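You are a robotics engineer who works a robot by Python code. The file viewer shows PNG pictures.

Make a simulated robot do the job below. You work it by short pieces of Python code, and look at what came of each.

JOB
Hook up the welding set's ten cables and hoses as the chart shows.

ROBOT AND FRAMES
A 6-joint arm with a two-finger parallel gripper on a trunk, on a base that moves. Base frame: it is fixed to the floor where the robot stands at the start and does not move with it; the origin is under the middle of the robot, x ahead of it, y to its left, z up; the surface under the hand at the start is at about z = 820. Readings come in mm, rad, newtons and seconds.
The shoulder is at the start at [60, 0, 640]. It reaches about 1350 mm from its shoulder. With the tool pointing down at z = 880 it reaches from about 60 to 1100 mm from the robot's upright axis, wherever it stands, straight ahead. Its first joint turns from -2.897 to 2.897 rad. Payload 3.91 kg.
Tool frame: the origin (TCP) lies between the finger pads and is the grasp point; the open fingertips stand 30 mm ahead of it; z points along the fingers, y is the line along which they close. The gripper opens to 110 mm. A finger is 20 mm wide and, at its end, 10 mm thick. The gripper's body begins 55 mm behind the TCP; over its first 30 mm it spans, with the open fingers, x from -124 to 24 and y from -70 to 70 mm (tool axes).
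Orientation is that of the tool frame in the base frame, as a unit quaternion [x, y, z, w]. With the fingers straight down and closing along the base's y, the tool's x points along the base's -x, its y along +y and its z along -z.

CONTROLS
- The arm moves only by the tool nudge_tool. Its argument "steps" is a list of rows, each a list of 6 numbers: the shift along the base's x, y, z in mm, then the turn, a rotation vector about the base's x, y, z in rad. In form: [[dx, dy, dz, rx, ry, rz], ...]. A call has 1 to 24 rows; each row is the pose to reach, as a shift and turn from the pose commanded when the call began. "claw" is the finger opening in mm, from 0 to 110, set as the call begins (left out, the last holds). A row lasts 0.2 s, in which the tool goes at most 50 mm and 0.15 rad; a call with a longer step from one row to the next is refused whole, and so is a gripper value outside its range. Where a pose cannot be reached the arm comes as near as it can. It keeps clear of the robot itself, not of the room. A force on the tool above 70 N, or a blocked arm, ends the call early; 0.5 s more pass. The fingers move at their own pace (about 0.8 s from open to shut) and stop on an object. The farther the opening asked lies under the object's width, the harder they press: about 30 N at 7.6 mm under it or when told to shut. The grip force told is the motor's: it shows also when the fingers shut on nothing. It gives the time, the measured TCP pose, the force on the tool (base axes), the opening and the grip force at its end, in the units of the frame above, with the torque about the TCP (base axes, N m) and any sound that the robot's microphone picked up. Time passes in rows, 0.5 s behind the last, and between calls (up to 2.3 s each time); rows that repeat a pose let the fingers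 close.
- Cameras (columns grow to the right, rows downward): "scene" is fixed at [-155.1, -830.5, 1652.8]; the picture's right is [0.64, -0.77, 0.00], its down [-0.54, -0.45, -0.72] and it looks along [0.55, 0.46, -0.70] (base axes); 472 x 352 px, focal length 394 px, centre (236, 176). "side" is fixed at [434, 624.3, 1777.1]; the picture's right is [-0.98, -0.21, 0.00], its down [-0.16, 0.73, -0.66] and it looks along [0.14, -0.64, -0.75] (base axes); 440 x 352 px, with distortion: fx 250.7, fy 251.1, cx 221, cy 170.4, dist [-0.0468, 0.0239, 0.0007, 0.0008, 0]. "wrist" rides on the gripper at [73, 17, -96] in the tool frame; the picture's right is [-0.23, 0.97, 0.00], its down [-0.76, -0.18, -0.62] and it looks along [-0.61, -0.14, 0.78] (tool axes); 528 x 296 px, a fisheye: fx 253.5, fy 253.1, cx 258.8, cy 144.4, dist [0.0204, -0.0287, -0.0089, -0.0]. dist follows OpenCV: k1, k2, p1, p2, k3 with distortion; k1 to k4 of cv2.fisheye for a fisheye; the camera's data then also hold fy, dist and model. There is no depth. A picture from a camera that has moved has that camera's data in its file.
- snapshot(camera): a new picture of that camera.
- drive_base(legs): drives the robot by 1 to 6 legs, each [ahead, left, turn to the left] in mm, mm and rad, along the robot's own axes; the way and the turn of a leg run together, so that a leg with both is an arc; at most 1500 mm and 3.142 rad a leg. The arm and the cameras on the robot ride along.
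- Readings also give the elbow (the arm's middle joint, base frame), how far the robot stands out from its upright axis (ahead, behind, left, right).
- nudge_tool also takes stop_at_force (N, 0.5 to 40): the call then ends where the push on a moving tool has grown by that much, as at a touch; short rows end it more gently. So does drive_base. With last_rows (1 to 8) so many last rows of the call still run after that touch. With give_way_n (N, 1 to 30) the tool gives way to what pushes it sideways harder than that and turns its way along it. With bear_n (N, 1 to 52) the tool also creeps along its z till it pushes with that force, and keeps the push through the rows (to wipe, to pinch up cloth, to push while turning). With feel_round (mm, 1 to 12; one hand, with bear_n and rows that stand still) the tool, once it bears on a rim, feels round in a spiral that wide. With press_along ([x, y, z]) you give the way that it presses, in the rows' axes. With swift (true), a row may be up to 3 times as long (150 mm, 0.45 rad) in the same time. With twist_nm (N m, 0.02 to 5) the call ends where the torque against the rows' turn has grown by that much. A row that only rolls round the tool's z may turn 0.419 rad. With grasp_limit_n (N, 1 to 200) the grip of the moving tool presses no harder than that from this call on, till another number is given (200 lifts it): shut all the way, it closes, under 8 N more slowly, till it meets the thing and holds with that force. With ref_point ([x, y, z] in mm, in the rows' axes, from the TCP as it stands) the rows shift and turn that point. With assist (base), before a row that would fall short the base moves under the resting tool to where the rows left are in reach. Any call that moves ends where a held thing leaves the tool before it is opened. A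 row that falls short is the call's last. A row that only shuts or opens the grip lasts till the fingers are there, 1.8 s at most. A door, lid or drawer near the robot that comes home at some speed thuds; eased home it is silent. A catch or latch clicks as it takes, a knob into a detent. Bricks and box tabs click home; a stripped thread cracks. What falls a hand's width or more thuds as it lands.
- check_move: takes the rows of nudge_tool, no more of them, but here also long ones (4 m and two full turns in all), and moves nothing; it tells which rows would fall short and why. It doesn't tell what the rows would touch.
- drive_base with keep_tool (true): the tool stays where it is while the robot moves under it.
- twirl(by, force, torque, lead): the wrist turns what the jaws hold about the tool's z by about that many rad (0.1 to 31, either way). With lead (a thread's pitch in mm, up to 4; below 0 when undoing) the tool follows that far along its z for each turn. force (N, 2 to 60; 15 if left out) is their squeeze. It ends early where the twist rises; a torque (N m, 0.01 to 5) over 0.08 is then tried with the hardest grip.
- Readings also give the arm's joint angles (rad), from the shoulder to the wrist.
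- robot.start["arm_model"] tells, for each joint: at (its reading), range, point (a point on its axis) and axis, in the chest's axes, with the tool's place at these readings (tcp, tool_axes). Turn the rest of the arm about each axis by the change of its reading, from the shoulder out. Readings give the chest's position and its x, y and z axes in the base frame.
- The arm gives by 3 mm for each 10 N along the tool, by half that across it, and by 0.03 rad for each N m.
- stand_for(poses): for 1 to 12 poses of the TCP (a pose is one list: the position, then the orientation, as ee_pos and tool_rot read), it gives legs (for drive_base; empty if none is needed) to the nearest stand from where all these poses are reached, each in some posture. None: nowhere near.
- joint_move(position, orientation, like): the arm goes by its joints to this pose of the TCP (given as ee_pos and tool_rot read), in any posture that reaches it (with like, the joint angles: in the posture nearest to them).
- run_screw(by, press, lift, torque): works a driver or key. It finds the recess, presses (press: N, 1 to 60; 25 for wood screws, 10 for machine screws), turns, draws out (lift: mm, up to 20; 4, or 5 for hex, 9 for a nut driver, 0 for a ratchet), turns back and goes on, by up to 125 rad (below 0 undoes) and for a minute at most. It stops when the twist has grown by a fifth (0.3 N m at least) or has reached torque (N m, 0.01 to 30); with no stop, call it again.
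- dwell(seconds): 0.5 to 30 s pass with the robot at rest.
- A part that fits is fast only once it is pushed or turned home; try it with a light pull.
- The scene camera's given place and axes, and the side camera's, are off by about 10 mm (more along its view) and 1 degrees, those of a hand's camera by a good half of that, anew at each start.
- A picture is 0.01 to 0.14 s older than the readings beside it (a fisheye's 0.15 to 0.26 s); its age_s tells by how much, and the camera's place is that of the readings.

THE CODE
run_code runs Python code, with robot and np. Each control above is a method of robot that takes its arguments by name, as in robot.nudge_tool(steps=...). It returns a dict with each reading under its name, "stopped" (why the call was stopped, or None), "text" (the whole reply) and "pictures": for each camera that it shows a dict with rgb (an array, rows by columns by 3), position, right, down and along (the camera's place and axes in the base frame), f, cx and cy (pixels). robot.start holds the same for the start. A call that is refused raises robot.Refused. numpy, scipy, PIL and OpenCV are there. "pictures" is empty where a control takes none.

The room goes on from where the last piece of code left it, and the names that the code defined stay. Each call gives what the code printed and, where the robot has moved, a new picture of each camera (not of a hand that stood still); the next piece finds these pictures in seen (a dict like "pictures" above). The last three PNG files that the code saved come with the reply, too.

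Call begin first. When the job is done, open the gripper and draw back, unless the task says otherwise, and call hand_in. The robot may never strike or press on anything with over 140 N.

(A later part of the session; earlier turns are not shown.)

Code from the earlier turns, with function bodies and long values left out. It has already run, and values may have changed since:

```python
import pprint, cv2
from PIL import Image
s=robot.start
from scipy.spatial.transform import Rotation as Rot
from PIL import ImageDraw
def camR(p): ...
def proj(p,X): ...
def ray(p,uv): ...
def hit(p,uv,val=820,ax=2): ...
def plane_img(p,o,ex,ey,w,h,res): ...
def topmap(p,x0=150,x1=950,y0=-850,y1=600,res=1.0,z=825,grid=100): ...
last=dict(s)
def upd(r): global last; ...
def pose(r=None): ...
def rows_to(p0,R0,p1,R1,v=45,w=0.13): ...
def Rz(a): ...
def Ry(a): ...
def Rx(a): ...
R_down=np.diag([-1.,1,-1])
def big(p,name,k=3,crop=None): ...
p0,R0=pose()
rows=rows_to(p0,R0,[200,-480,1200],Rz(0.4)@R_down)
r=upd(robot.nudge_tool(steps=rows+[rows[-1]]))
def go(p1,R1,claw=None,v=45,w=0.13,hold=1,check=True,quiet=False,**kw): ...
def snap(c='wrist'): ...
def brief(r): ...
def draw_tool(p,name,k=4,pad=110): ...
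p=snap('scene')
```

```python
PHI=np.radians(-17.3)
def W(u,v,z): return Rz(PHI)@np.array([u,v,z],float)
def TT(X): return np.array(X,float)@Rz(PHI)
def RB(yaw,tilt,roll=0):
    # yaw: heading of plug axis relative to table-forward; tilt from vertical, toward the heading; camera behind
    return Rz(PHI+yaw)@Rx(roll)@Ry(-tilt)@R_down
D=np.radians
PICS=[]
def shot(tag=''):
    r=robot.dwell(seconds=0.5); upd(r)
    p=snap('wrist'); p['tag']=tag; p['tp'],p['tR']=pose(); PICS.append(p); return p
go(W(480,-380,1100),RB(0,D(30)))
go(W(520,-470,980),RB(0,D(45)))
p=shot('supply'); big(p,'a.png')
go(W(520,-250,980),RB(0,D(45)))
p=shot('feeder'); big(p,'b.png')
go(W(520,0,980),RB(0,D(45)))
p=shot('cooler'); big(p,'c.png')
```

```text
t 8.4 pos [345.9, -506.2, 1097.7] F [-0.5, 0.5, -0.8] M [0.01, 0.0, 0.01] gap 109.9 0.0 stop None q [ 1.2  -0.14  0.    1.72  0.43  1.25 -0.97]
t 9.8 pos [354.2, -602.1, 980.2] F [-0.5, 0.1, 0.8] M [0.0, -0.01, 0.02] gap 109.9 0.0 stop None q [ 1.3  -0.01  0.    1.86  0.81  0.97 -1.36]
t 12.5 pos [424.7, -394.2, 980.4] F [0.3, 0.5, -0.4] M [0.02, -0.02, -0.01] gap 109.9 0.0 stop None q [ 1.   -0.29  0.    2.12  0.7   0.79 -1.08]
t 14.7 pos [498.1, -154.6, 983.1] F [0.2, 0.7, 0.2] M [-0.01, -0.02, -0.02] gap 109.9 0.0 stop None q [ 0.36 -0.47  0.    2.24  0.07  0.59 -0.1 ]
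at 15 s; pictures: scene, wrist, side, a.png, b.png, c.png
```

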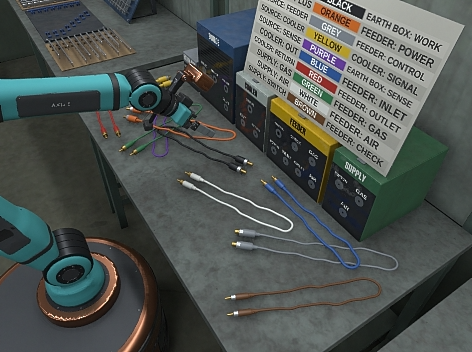

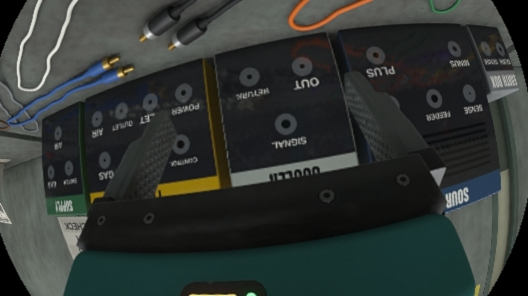

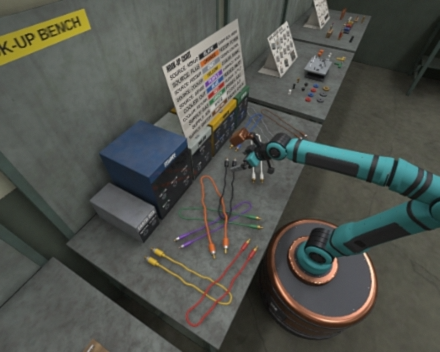

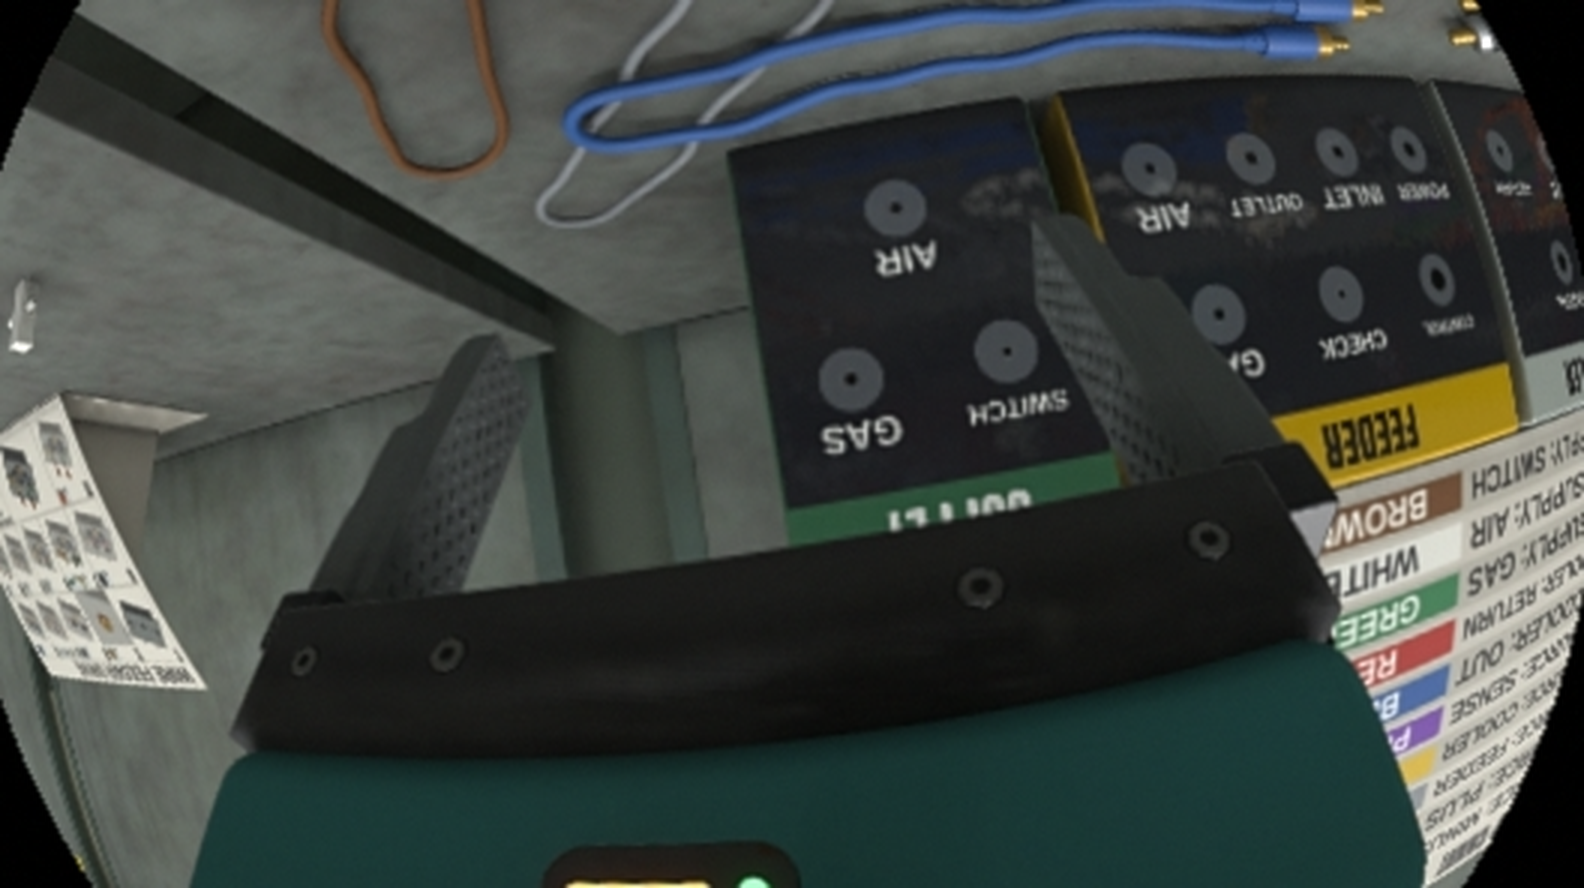

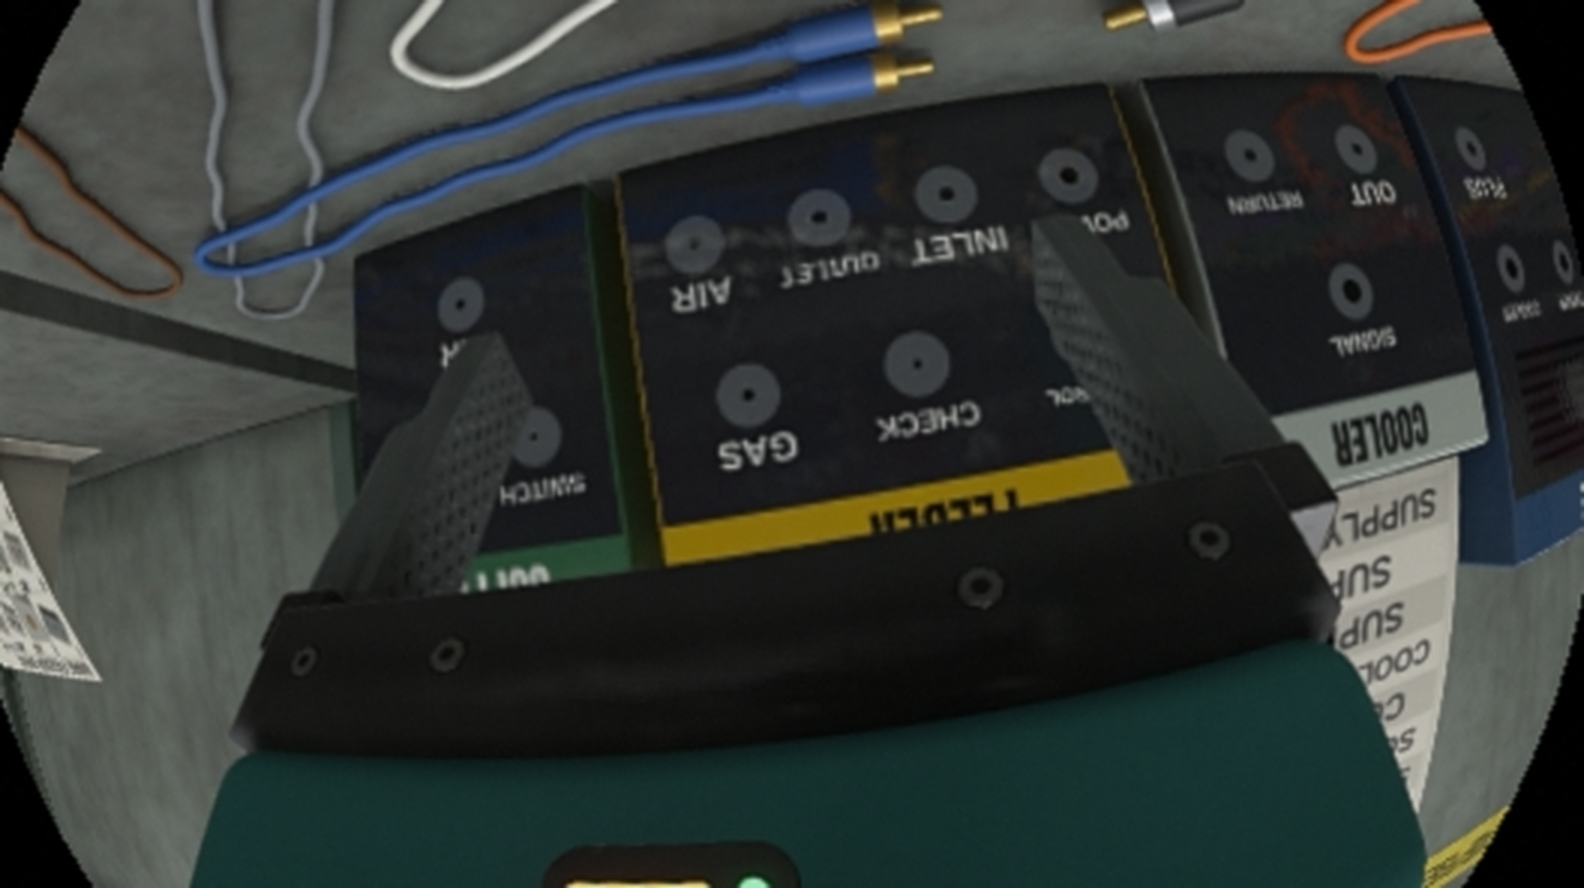

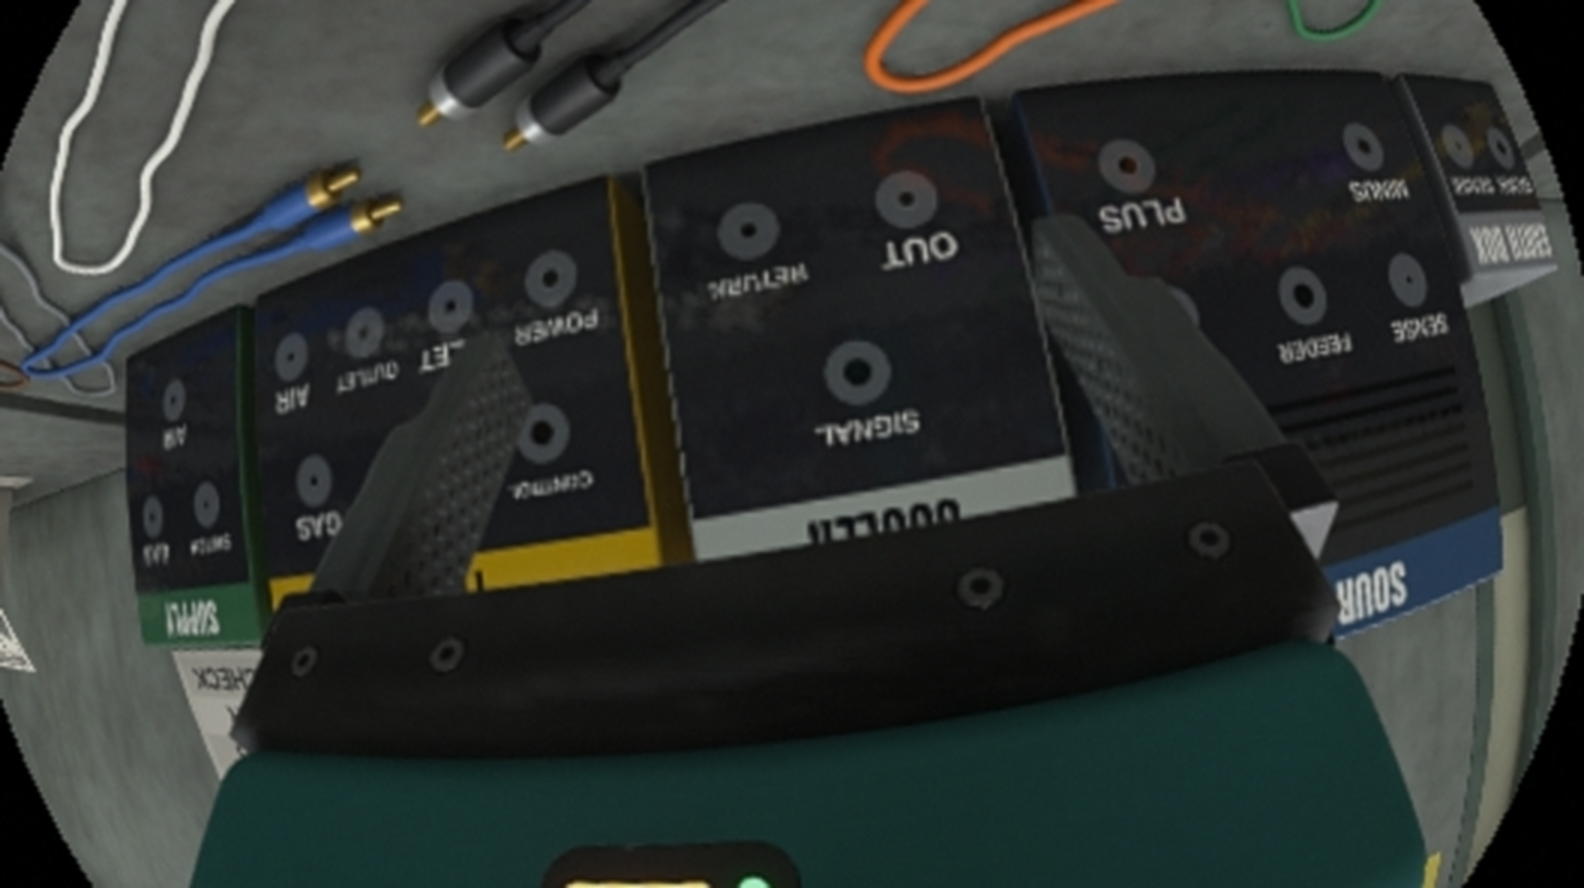

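```python
go(W(540,240,980),RB(0,D(45)))
p=shot('source'); big(p,'a.png')
go(W(580,410,930),RB(0,D(45)))
p=shot('earth'); big(p,'b.png')
go(W(540,330,1000),RB(D(-20),D(30)))
p=shot('source2')
go(W(570,200,930),RB(D(15),D(45),D(15)))
p=shot('source3'); big(p,'c.png')
print(last['elbow'],last['stands out'])
```

```text
t 17.1 pos [585.7, 68.8, 975.9] F [0.2, -0.6, 0.0] M [0.02, 0.02, 0.0] gap 109.9 0.0 stop None q [-0.28 -0.31  0.    2.14 -0.63  0.72  0.94]
t 19.9 pos [674.5, 219.3, 932.2] F [-0.4, 0.0, -1.2] M [-0.05, 0.0, -0.01] gap 109.9 0.1 stop None q [-0.51 -0.05  0.    2.   -0.82  0.78  1.28]
t 21.8 pos [614.1, 154.2, 998.5] F [0.3, -0.2, 0.2] M [-0.02, 0.01, 0.01] gap 109.9 0.1 stop None q [-0.43 -0.13  0.    1.88 -0.51  1.17  1.24]
t 24.8 pos [603.6, 23.7, 929.1] F [0.0, -0.1, -0.7] M [0.03, 0.03, -0.01] gap 109.9 0.0 stop None q [ 0.02 -0.3   0.    2.23  0.42  0.44 -0.18]
[-67.6, 1.9, 1220.5] [662.0, 305.0, 305.0, 305.0]
at 25 s; pictures: scene, wrist, side, a.png, b.png, c.png
```

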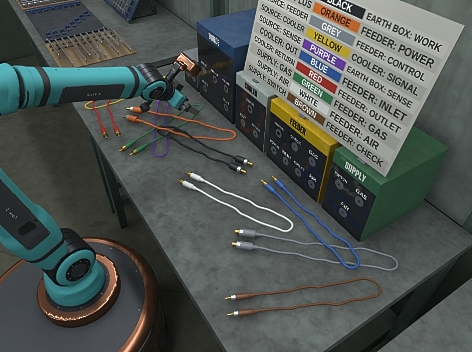

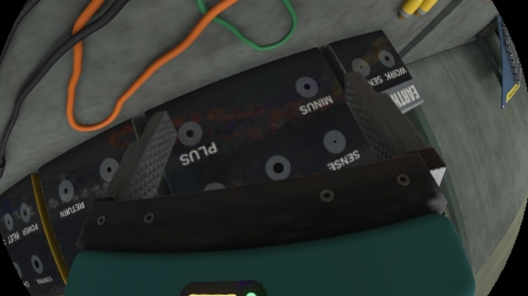

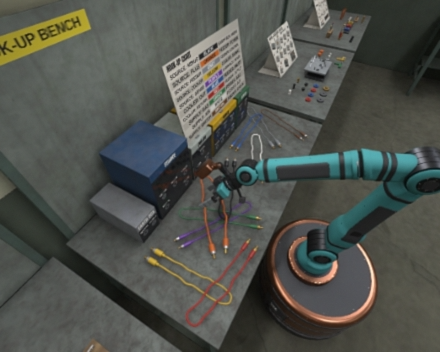

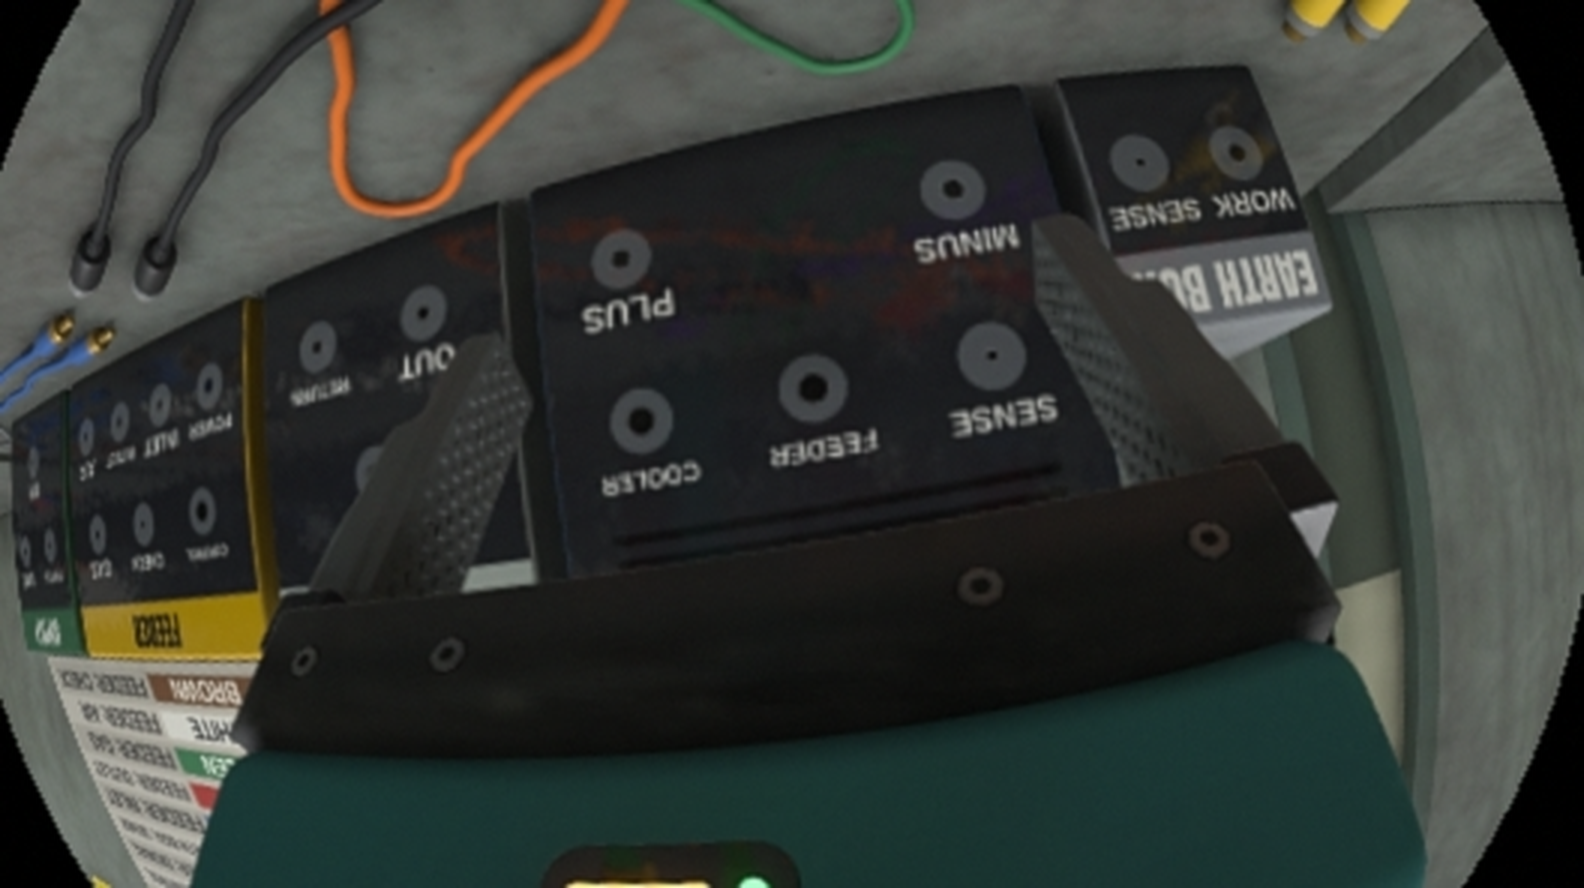

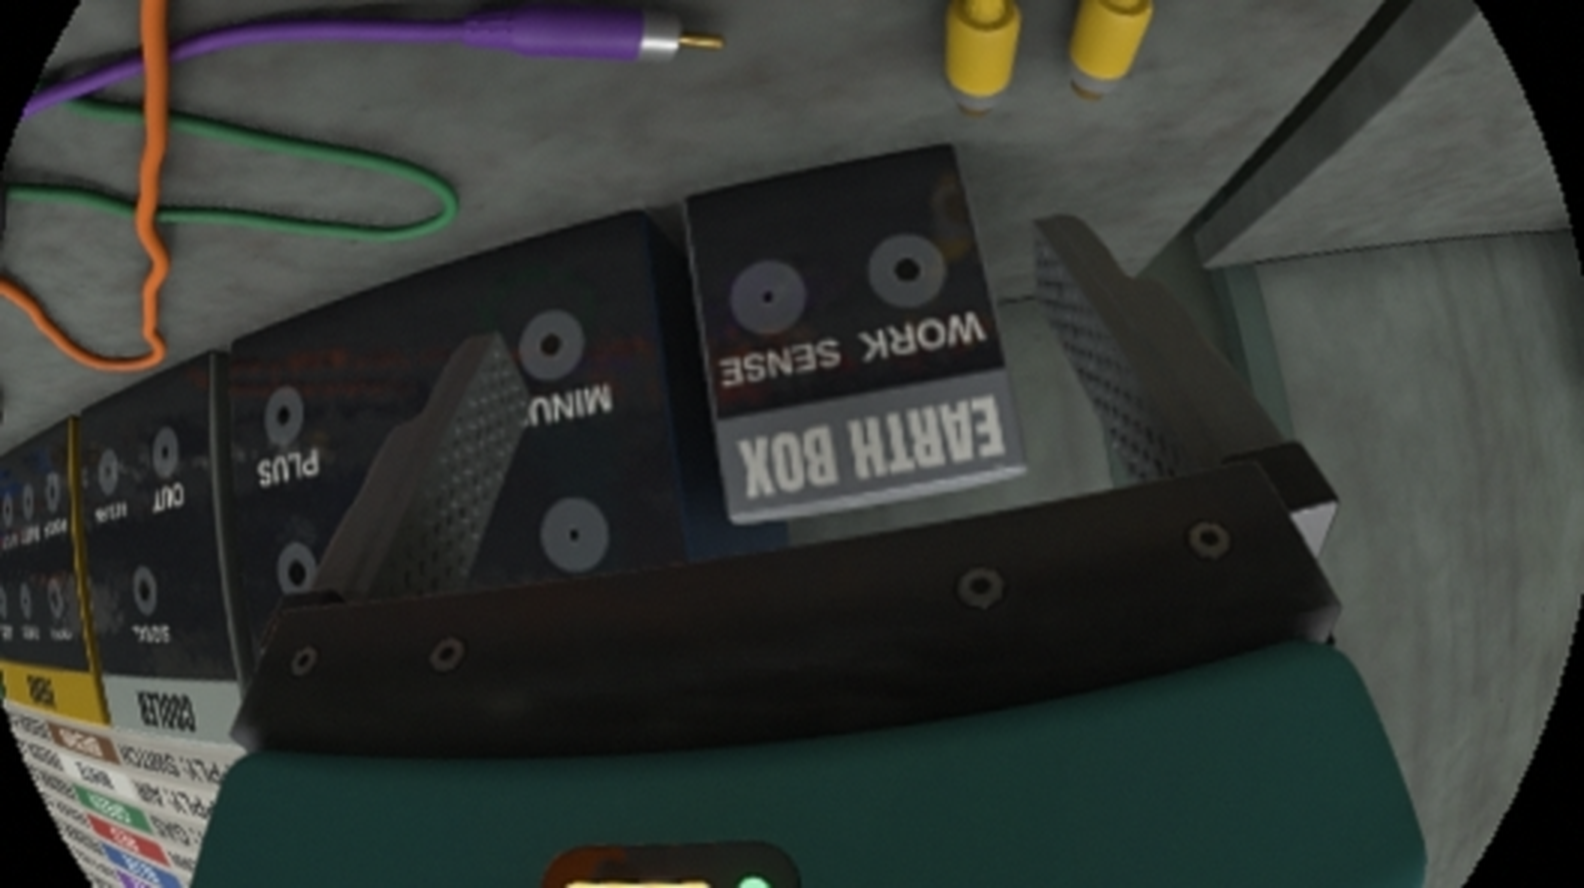

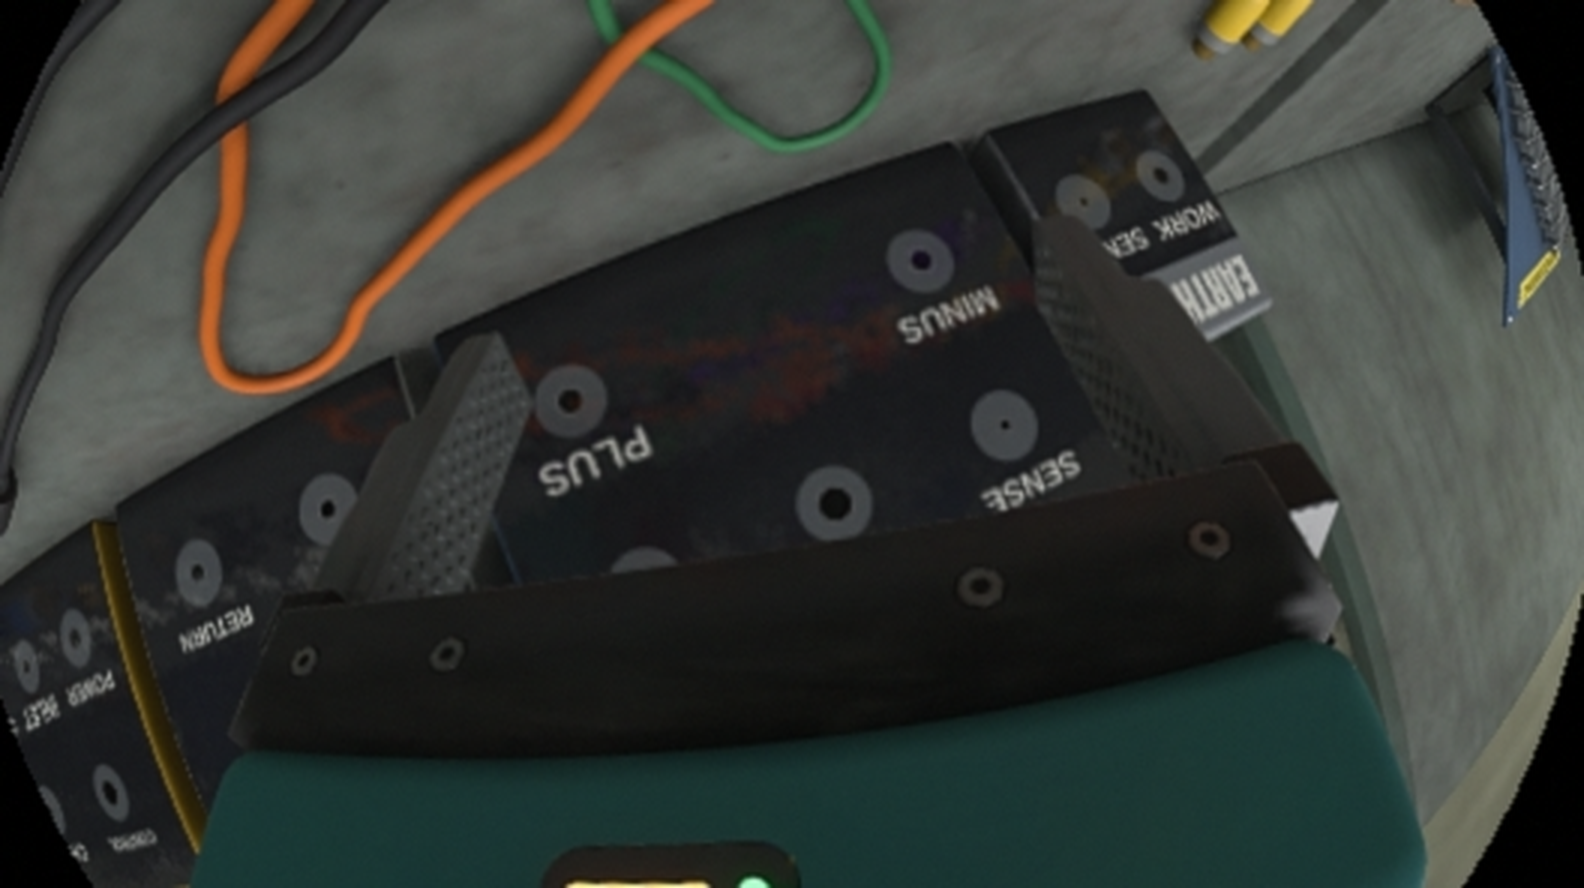

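```python
from scipy.optimize import least_squares
obs0={0:dict(S_AIR=(896,207),S_GAS=(851,379),S_SWITCH=(1007,351),F_AIR=(1150,168),F_OUTLET=(1251,158),F_INLET=(1338,152),F_POWER=(1408,150),F_GAS=(1219,314),F_CHECK=(1342,294),F_CONTROL=(1437,279),C_RETURN=(1500,150)),
1:dict(S_AIR=(460,304),F_AIR=(694,244),F_OUTLET=(819,217),F_INLET=(946,194),F_POWER=(1069,176),F_GAS=(748,395),F_CHECK=(917,363),C_RETURN=(1250,155),C_OUT=(1356,148),C_SIGNAL=(1352,290),PLUS=(1471,148),COOLER=(1512,269),S_SWITCH=(534,436)),
2:dict(S_GAS=(153,517),S_SWITCH=(206,505),F_AIR=(291,356),F_OUTLET=(363,332),F_INLET=(450,305),F_POWER=(550,278),F_GAS=(314,480),F_CONTROL=(541,433),C_RETURN=(748,230),C_OUT=(906,199),C_SIGNAL=(857,372),PLUS=(1127,165),MINUS=(1363,146),FEEDER=(1303,295),SENSE=(1408,279),E_SENSE=(1458,146),E_WORK=(1500,147)),
3:dict(C_RETURN=(317,347),C_OUT=(423,312),PLUS=(621,259),MINUS=(953,189),COOLER=(641,421),FEEDER=(813,388),SENSE=(992,355),E_SENSE=(1140,162),E_WORK=(1237,152)),
4:dict(PLUS=(284,415),MINUS=(551,344),SENSE=(574,535),E_SENSE=(768,296),E_WORK=(907,270),FEEDER=(297,572)),
6:dict(PLUS=(570,401),MINUS=(921,260),FEEDER=(835,503),SENSE=(1005,425),E_SENSE=(1084,202),E_WORK=(1161,175),C_OUT=(328,509),C_RETURN=(197,572))}
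OBS=[(i,n,np.array(uv)/3-1/3) for i,d in obs0.items() for n,uv in d.items()]
names=sorted({n for _,n,_ in OBS})
CAL=np.zeros(8)
def cal(p,c=None):
    c=CAL if c is None else c
    q=dict(p); R=camR(p); q['position']=p['position']+c[:3]@R
    R2=Rot.from_rotvec(c[3:6]).as_matrix()@R
    q['right'],q['down'],q['along']=R2
    q['cx']=p['cx']+c[6]; q['cy']=p['cy']+c[7]
    return q
def tri(ps,uvs):
    A=np.zeros((3,3));b=np.zeros(3)
    for p,uv in zip(ps,uvs):
        d=ray(p,uv)[0]; M=np.eye(3)-np.outer(d,d); A+=M; b+=M@p['position']
    return np.linalg.solve(A,b)
SK={n:tri([PICS[i] for i,m,_ in OBS if m==n],[uv for i,m,uv in OBS if m==n]) for n in names}
def BA(OBS,sp=0.3,sr=0.001):
    global CAL,SK
    ids=sorted({i for i,_,_ in OBS}); nm=sorted({n for _,n,_ in OBS})
    def f(x):
        c=x[:8]; X=x[8:8+3*len(nm)].reshape(-1,3); E=x[8+3*len(nm):].reshape(-1,6); res=[]
        for k,i in enumerate(ids):
            cc=c.copy(); cc[:6]+=E[k]; q=cal(PICS[i],cc)
            o=[(nm.index(n),uv) for j,n,uv in OBS if j==i]
            res.append(((proj(q,X[[a for a,_ in o]])-np.array([b for _,b in o]))/0.25).ravel())
        res+= [c[:3]/6,c[3:6]/0.01,c[6:]/0.5,(E[:,:3]/sp).ravel(),(E[:,3:]/sr).ravel()]
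        return np.concatenate(res)
    x0=np.concatenate([CAL,np.array([SK[n] for n in nm]).ravel(),np.zeros(6*len(ids))])
    o=least_squares(f,x0,loss='soft_l1',f_scale=2,x_scale='jac')
    CAL=o.x[:8]; X=o.x[8:8+3*len(nm)].reshape(-1,3)
    for n,x in zip(nm,X): SK[n]=x
    C=np.linalg.inv(o.jac.T@o.jac)
    print('rms px',np.sqrt(np.mean(o.fun[:2*len(OBS)]**2))*.25,'CAL',CAL[:3],CAL[3:6]*1000,CAL[6:],'sd',np.sqrt(np.diag(C))[:3],np.sqrt(np.diag(C))[3:6]*1000)
    return o.x[8+3*len(nm):].reshape(-1,6)
E=BA(OBS); print(E*[1,1,1,1000,1000,1000])
for n in sorted(SK,key=lambda n:SK[n][1]): print(n,TT(SK[n]))
```

```text
rms px 2.165056109607086 CAL [ 6.809  0.9   -4.845] [11.929 -5.207  0.577] [ 0.12  -0.262] sd [2.592 4.783 4.096] [3.836 2.443 0.842]
[[-0.089 -0.181  0.028 -0.62   0.461  0.132]
 [ 0.074  0.195  0.051  0.896  0.024  0.397]
 [ 0.328  0.081 -0.101  0.612 -1.553 -0.534]
 [-0.311  0.21   0.125  0.858  1.017 -0.411]
 [ 0.192  0.013  0.202 -0.063 -0.658  0.217]
 [-0.171 -0.349 -0.353 -2.06   0.43   0.188]]
S_GAS [ 724.602 -456.908  945.591]
S_AIR [ 723.784 -421.97   870.634]
S_SWITCH [ 723.715 -386.943  945.57 ]
F_AIR [ 724.159 -296.223  870.239]
F_GAS [ 723.775 -282.128  945.28 ]
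F_OUTLET [ 723.717 -237.415  870.314]
F_CHECK [ 722.886 -207.299  945.177]
F_INLET [ 723.638 -178.306  870.269]
F_CONTROL [ 723.039 -132.714  945.14 ]
F_POWER [ 723.931 -119.576  870.423]
C_RETURN [723.455 -19.582 870.058]
C_SIGNAL [722.448  17.386 945.01 ]
C_OUT [724.056  54.35  869.76 ]
PLUS [724.28  162.585 869.727]
COOLER [722.697 162.508 945.267]
FEEDER [693.937 231.284 948.102]
MINUS [723.932 313.011 869.429]
SENSE [723.106 312.986 944.774]
E_SENSE [723.629 401.202 869.523]
E_WORK [723.44  453.287 869.457]
at 25 s; pictures: none, as the robot has not moved
```

```python
OBS=[(i,('COOLER' if (i==4 and n=='FEEDER') else n),uv) for i,n,uv in OBS]
E=BA(OBS)
from scipy import ndimage as ndi
# mask of the gripper in the wrist picture (open fingers)
def gmask(gap=110):
    m=np.zeros((296,528),np.uint8)
    cv2.fillPoly(m,[(np.array([(150,888),(220,730),(270,585),(500,580),(1150,465),(1310,430),(1350,500),(1440,888)])/3).astype(np.int32)],1)
    if gap>100:
        cv2.fillPoly(m,[(np.array([(295,600),(385,420),(465,330),(505,322),(545,400),(475,600)])/3).astype(np.int32)],1)
        cv2.fillPoly(m,[(np.array([(1020,215),(1085,205),(1180,275),(1310,450),(1115,495),(1025,310)])/3).astype(np.int32)],1)
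    yy,xx=np.mgrid[:296,:528]; m[np.hypot(xx-258.8,yy-144.4)>245]=1
    return m
def ringfit(p,X,R=14.0,search=4,mask=None):
    q=cal(p); res=0.25; h=int(24/res)
    ev=W(0,-1,0); ez=np.array([0,0,-1.])
    th=np.linspace(0,2*np.pi,24,endpoint=False)
    uv=proj(q,X+16*(np.cos(th)[:,None]*ev+np.sin(th)[:,None]*ez))
    if uv[:,0].min()<1 or uv[:,1].min()<1 or uv[:,0].max()>526 or uv[:,1].max()>294: return None
    if mask is not None and mask[uv[:,1].round().astype(int),uv[:,0].round().astype(int)].any(): return None
    if min(np.ptp(uv[:,0]),np.ptp(uv[:,1]))<13: return None
    im=plane_img(q,X-h*res*(ev+ez),ev,ez,2*h+1,2*h+1,res).astype(float).mean(2)
    th=np.linspace(0,2*np.pi,90,endpoint=False); c,s_=np.cos(th),np.sin(th)
    def sc(x):
        a=ndi.map_coordinates(im,[h+(x[1]+(x[2]-1)*s_)/res,h+(x[0]+(x[2]-1)*c)/res],order=1,mode='nearest')
        b=ndi.map_coordinates(im,[h+(x[1]+(x[2]+1)*s_)/res,h+(x[0]+(x[2]+1)*c)/res],order=1,mode='nearest')
        return -np.mean(np.clip(a-b,-5,45))
    g=np.arange(-search,search+.1,1.0)
    best=min(((sc([a,b,R]),a,b) for a in g for b in g))
    from scipy.optimize import minimize
    o=minimize(sc,[best[1],best[2],R],method='Nelder-Mead',options=dict(xatol=.02,fatol=.01,initial_simplex=np.array([best[1],best[2],R])+np.vstack([np.zeros(3),np.eye(3)*.5])))
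    if -o.fun<8: return None
    Y=X+o.x[0]*ev+o.x[1]*ez
    return proj(q,Y)[0],o.x,-o.fun
go(W(540,100,990),RB(0,D(40),D(40))); shot('r1')
go(W(540,-50,990),RB(0,D(45),D(-40))); shot('r2')
go(W(600,-200,950),RB(0,D(50))); shot('r3')
go(W(560,-330,990),RB(D(20),D(40),D(30))); shot('r4')
go(W(600,-400,950),RB(D(-10),D(50),D(-25))); shot('r5')
go(W(500,-300,1050),RB(0,D(20))); shot('r6')
def autoobs(ids):
    O=[];Rr=[]
    for i in ids:
        for n in SK:
            r=ringfit(PICS[i],SK[n],mask=gmask())
            if r is not None: O.append((i,n,r[0])); Rr.append(r[1][2])
    print(len(O),np.median(Rr),np.std(Rr)); return O
for _ in range(2):
    OBS=autoobs(range(len(PICS))); E=BA(OBS)
print(E*[1,1,1,1000,1000,1000])
for n in sorted(SK,key=lambda n:SK[n][1]): print(n,TT(SK[n]))
```

```text
rms px 0.10777391482813033 CAL [ 5.884  0.851 -4.257] [13.791 -3.765  0.774] [-0.021 -0.315] sd [2.537 4.725 4.013] [3.854 2.402 0.838]
t 26.7 pos [544.3, -66.6, 990.8] F [0.4, 0.3, -0.2] M [-0.03, -0.01, -0.01] gap 109.9 0.0 stop None q [ 0.36 -0.4   0.    2.23  0.91  0.74 -0.31]
t 29.9 pos [502.1, -209.3, 990.9] F [1.1, 0.1, 0.9] M [0.0, -0.03, -0.02] gap 109.9 0.1 stop None q [ 0.24 -0.42  0.    2.26 -0.96  0.65  0.35]
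t 33.0 pos [514.4, -367.8, 950.6] F [-0.5, 0.1, 0.5] M [-0.01, 0.01, -0.05] gap 109.9 0.0 stop None q [ 0.81 -0.23  0.    2.15  0.78  0.56 -1.04]
t 35.5 pos [434.5, -482.2, 989.9] F [-0.2, -0.5, -0.5] M [0.01, 0.01, -0.02] gap 109.9 0.0 stop None q [ 1.16  0.05  0.    1.79  0.83  1.52 -1.16]
t 38.2 pos [453.7, -561.3, 949.2] F [0.2, 0.1, 0.2] M [0.03, 0.02, -0.03] gap 109.9 0.1 stop None q [ 1.   -0.09  0.    2.04  0.56  0.3  -1.19]
t 40.6 pos [388.9, -434.0, 1049.3] F [0.2, 0.3, 0.1] M [0.02, 0.03, 0.06] gap 109.9 0.2 stop None q [ 1.   -0.18  0.    1.82  0.23  1.24 -0.75]
90 14.09548658232076 0.07439924050223763
code8:41: RuntimeWarning: invalid value encountered in sqrt
  print('rms px',np.sqrt(np.mean(o.fun[:2*len(OBS)]**2))*.25,'CAL',CAL[:3],CAL[3:6]*1000,CAL[6:],'sd',np.sqrt(np.diag(C))[:3],np.sqrt(np.diag(C))[3:6]*1000)
rms px 0.08593220334054079 CAL [ 4.681  2.941 -6.003] [ 6.786 -3.406 -0.791] [ 0.229 -0.193] sd [0.57  0.723 0.772] [2.073 2.221 0.74 ]
91 14.121359446342957 0.06360567826537068
rms px 0.08770444700159023 CAL [ 4.645  3.063 -5.991] [ 6.774 -3.417 -0.711] [ 0.263 -0.113] sd [0.559 0.703 0.773] [2.014 2.212 0.737]
[[-0.005 -0.56  -0.089 -2.391 -0.111  0.799]
 [ 0.139 -0.211  0.098 -0.479 -0.42   0.954]
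 [ 0.294 -0.145  0.288 -0.259 -1.376 -0.065]
 [-0.164  0.039  0.376  0.532  0.833  0.519]
 [-0.004 -0.057  0.073 -0.18  -0.171 -0.076]
 [ 0.006  0.144 -0.181  0.432 -0.053 -0.085]
 [ 0.071 -0.495 -0.424 -1.55  -0.119 -0.492]
 [-0.099  0.241  0.028  0.914  0.347  0.054]
 [-0.072  0.253 -0.324  0.277  0.13  -0.887]
 [-0.008  0.063 -0.192 -0.01  -0.022  0.024]
 [ 0.275  0.226 -0.035  0.735 -1.115 -0.02 ]
 [-0.216  0.087  0.096  0.061  0.792 -0.351]
 [-0.173  0.212  0.245  1.067  1.127 -0.314]]
F_CONTROL [1364.239 -374.633  840.773]
S_GAS [ 722.542 -459.413  944.386]
S_AIR [ 722.483 -424.484  869.46 ]
S_SWITCH [ 722.422 -389.46   944.247]
F_AIR [ 722.033 -298.533  869.463]
F_GAS [ 722.191 -284.619  944.204]
F_OUTLET [ 721.833 -239.611  869.483]
F_CHECK [ 721.715 -209.728  944.275]
F_INLET [ 721.603 -180.924  869.588]
F_POWER [ 721.451 -122.072  869.61 ]
C_RETURN [722.033 -22.166 869.385]
C_SIGNAL [721.481  14.55  944.351]
C_OUT [721.833  51.629 869.51 ]
PLUS [722.131 159.697 869.199]
COOLER [721.934 159.934 944.395]
FEEDER [721.972 234.939 944.433]
MINUS [722.137 309.982 869.465]
SENSE [722.092 310.04  944.491]
E_SENSE [721.438 398.158 869.692]
E_WORK [722.159 450.131 869.523]
at 41 s; pictures: scene, wrist, side
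```

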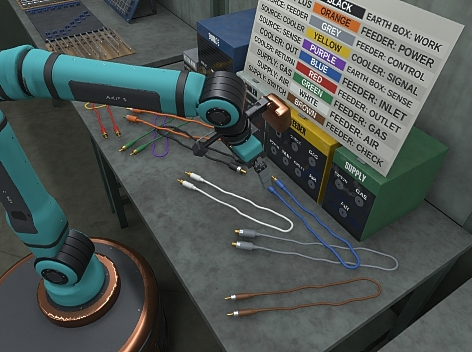

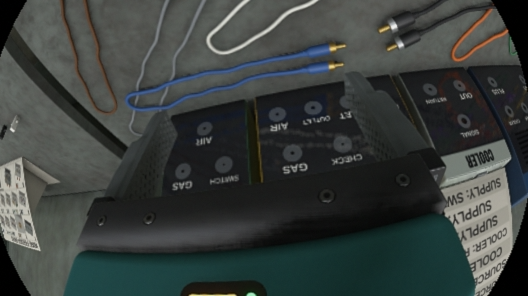

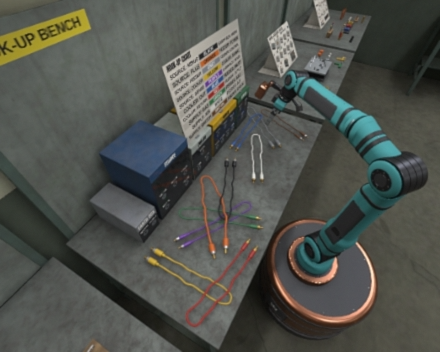

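```python
SK['F_CONTROL']=W(721.7,-134.8,944.3)
OBS=[o for o in OBS if o[1]!='F_CONTROL']
def tmap(p,u0,u1,v0,v1,res=0.5,z=828,grid=50,mask=True,raw=False):
    q=cal(p) if p.get('model')=='fisheye' else dict(p)
    if mask and p.get('model')=='fisheye':
        q['rgb']=q['rgb'].copy(); q['rgb'][gmask(p.get('gap',110))>0]//=3
    w=int((v1-v0)/res);h=int((u1-u0)/res)
    a=plane_img(q,W(u1,v1,z),W(0,-1,0),W(-1,0,0),w,h,res)
    if raw: return a
    return gridim(a,u0,u1,v0,v1,res,grid)
def gridim(a,u0,u1,v0,v1,res,grid):
    im=Image.fromarray(a); d=ImageDraw.Draw(im,'RGBA'); w,h=im.size
    if grid:
        for x in range(int(np.ceil(u0/grid))*grid,int(u1),grid):
            d.line([(0,(u1-x)/res),(w,(u1-x)/res)],fill=(255,255,0,50)); d.text((2,(u1-x)/res),str(x),fill=(255,255,0,255))
        for y in range(int(np.ceil(v0/grid))*grid,int(v1),grid):
            d.line([((v1-y)/res,0),((v1-y)/res,h)],fill=(255,255,0,50)); d.text(((v1-y)/res+2,2),str(y),fill=(255,255,0,255))
    return im
def mosaic(ps,u0=280,u1=740,v0=-680,v1=680,res=0.9,z=826,grid=100):
    w=int((v1-v0)/res);h=int((u1-u0)/res)
    a,b=np.meshgrid(np.arange(w),np.arange(h))
    X=W(u1,v1,z)+res*(a.reshape(-1,1)*W(0,-1,0)+b.reshape(-1,1)*W(-1,0,0))
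    best=np.zeros(h*w); out=np.zeros((h*w,3),np.uint8)
    for p in ps:
        q=cal(p); uv=proj(q,X).astype(np.float32)
        ok=cv2.remap(1-gmask(p.get('gap',110)),uv[:,0].reshape(h,w),uv[:,1].reshape(h,w),cv2.INTER_NEAREST).ravel()
        d=X-q['position']; n=np.linalg.norm(d,axis=1); sc=ok*(-d[:,2])/n**3
        im=cv2.remap(p['rgb'],uv[:,0].reshape(h,w),uv[:,1].reshape(h,w),cv2.INTER_CUBIC,borderMode=cv2.BORDER_REPLICATE).reshape(-1,3)
        m=sc>best; out[m]=im[m]; best[m]=sc[m]
    return gridim(out.reshape(h,w,3),u0,u1,v0,v1,res,grid)
def survey(vs=(-450,-280,-110,60,230,400,540),u=470,z=1040,tilt=-12):
    ps=[]
    for v in vs:
        go(W(u,v,z),RB(0,D(tilt)),claw=110,quiet=True); ps.append(shot('sv'))
    return ps
SV=survey()
mosaic(SV).save('m.png')
```

```text
at 56 s; pictures: scene, wrist, side, m.png
```

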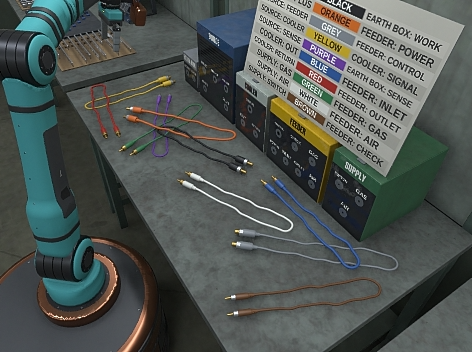

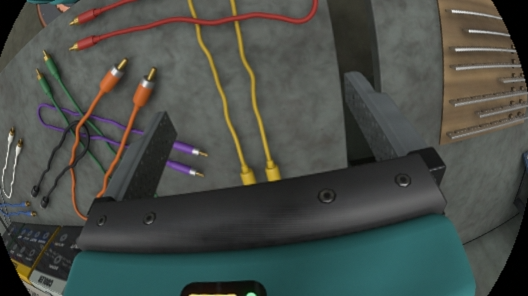

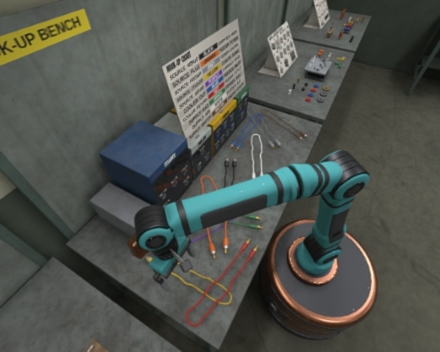

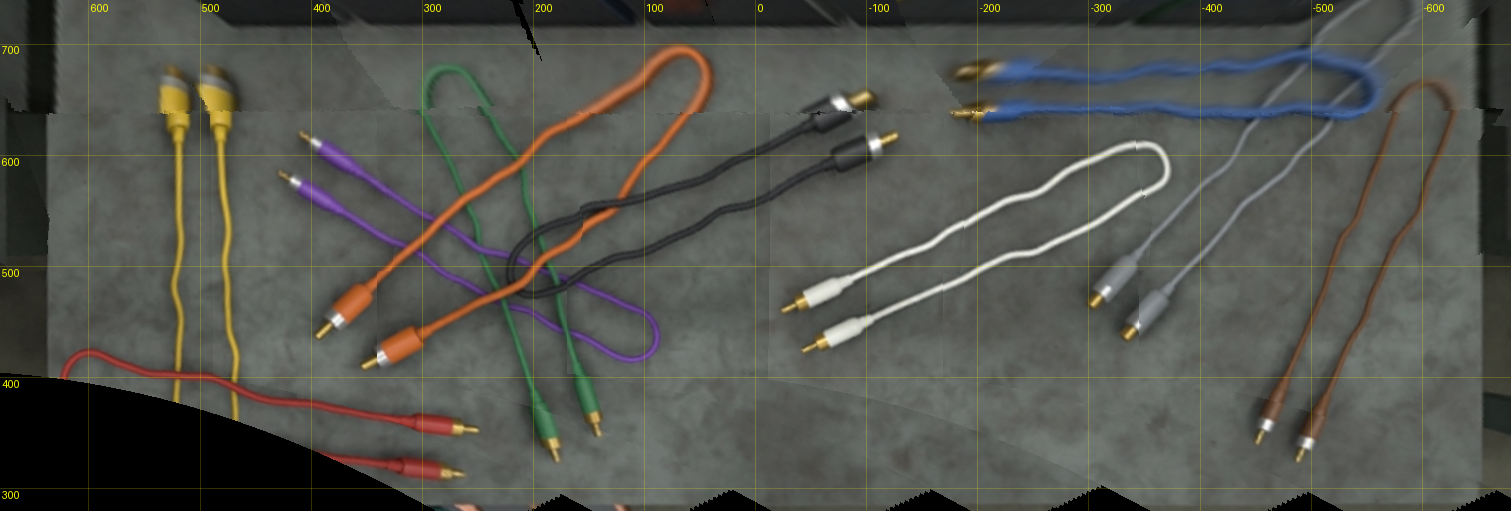

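```python
AM=s['arm_model']; AQ=np.array(AM['at']); AP=np.array(AM['point']); AA=np.array(AM['axis']); ARNG=np.array(AM['range'])
ATCP=np.array(AM['tcp']); ATR=np.array(AM['tool_axes']).T
JI=[0,1,3,4,5,6]
def fk(q,chest=None):
    R=np.eye(3);t=np.zeros(3);pts=[];axs=[]
    for j in JI:
        a=AA[j]/np.linalg.norm(AA[j]); pts.append(R@AP[j]+t); axs.append(R@a)
        Rj=Rot.from_rotvec(a*(q[j]-AQ[j])).as_matrix()
        t=R@(AP[j]-Rj@AP[j])+t; R=R@Rj
    cp,cR=chest or (np.array(last['chest position']),np.array(last['chest axes']).T)
    return cR@(R@ATCP+t)+cp,cR@R@ATR,np.array(pts)@cR.T+cp,np.array(axs)@cR.T
def ik(p,R,q0,chest=None,it=60):
    q=np.array(q0,float)
    for _ in range(it):
        t,Rt,pts,axs=fk(q,chest)
        e=np.concatenate([(p-t)/300,Rot.from_matrix(R@Rt.T).as_rotvec()])
        if np.linalg.norm(e)<1e-4: return q,True
        J=np.vstack([np.cross(axs,t-pts).T/300,axs.T])
        dq=J.T@np.linalg.solve(J@J.T+1e-4*np.eye(6),e); m=np.abs(dq).max()
        q[JI]+=dq*min(1,0.4/m)
    return q,False
def margin(q): return min(min(q[j]-ARNG[j,0],ARNG[j,1]-q[j]) for j in JI)
print(fk(last['joint angles'])[0],last['ee_pos'],fk(last['joint angles'])[2],last['elbow'])
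go(W(440,350,1000),RB(0,0),quiet=True)
go(W(440,350,900),RB(0,0)); p=shot('orange'); tmap(p,380,500,280,440,0.15,830,10).save('a.png')
go(W(500,100,1000),RB(0,D(20)),quiet=True)
go(W(590,-80,900),RB(0,D(20))); p=shot('black'); tmap(p,560,680,-160,0,0.15,830,10).save('b.png')
go(W(470,-60,900),RB(0,0)); p=shot('white'); tmap(p,400,520,-140,20,0.15,828,10).save('c.png')
```

```text
[ 607.289  377.373 1041.561] [608.9, 375.8, 1040.0] [[  60.892    1.876  490.003]
 [  61.015    2.274  640.004]
 [ 180.261   77.142 1217.657]
 [ 330.655  170.069 1256.921]
 [ 647.075  365.329 1242.215]
 [ 633.535  369.453 1173.655]] [178.5, 73.7, 1221.2]
t 59.4 pos [524.9, 203.6, 900.8] F [0.0, -0.7, -1.6] M [-0.03, 0.01, 0.01] gap 109.9 0.1 stop None q [-0.41 -0.13  0.    2.02 -0.    1.25  0.72]
t 63.6 pos [543.0, -253.2, 897.9] F [0.0, -0.2, -0.4] M [0.02, 0.02, -0.02] gap 109.9 0.0 stop None q [ 0.51 -0.18  0.    2.09  0.09  0.89 -0.26]
t 65.4 pos [431.1, -196.2, 904.3] F [0.0, 0.1, 0.9] M [0.04, 0.01, -0.02] gap 109.9 0.0 stop None q [ 0.49 -0.28  0.    2.14 -0.    1.28 -0.18]
at 66 s; pictures: scene, wrist, side, a.png, b.png, c.png
```

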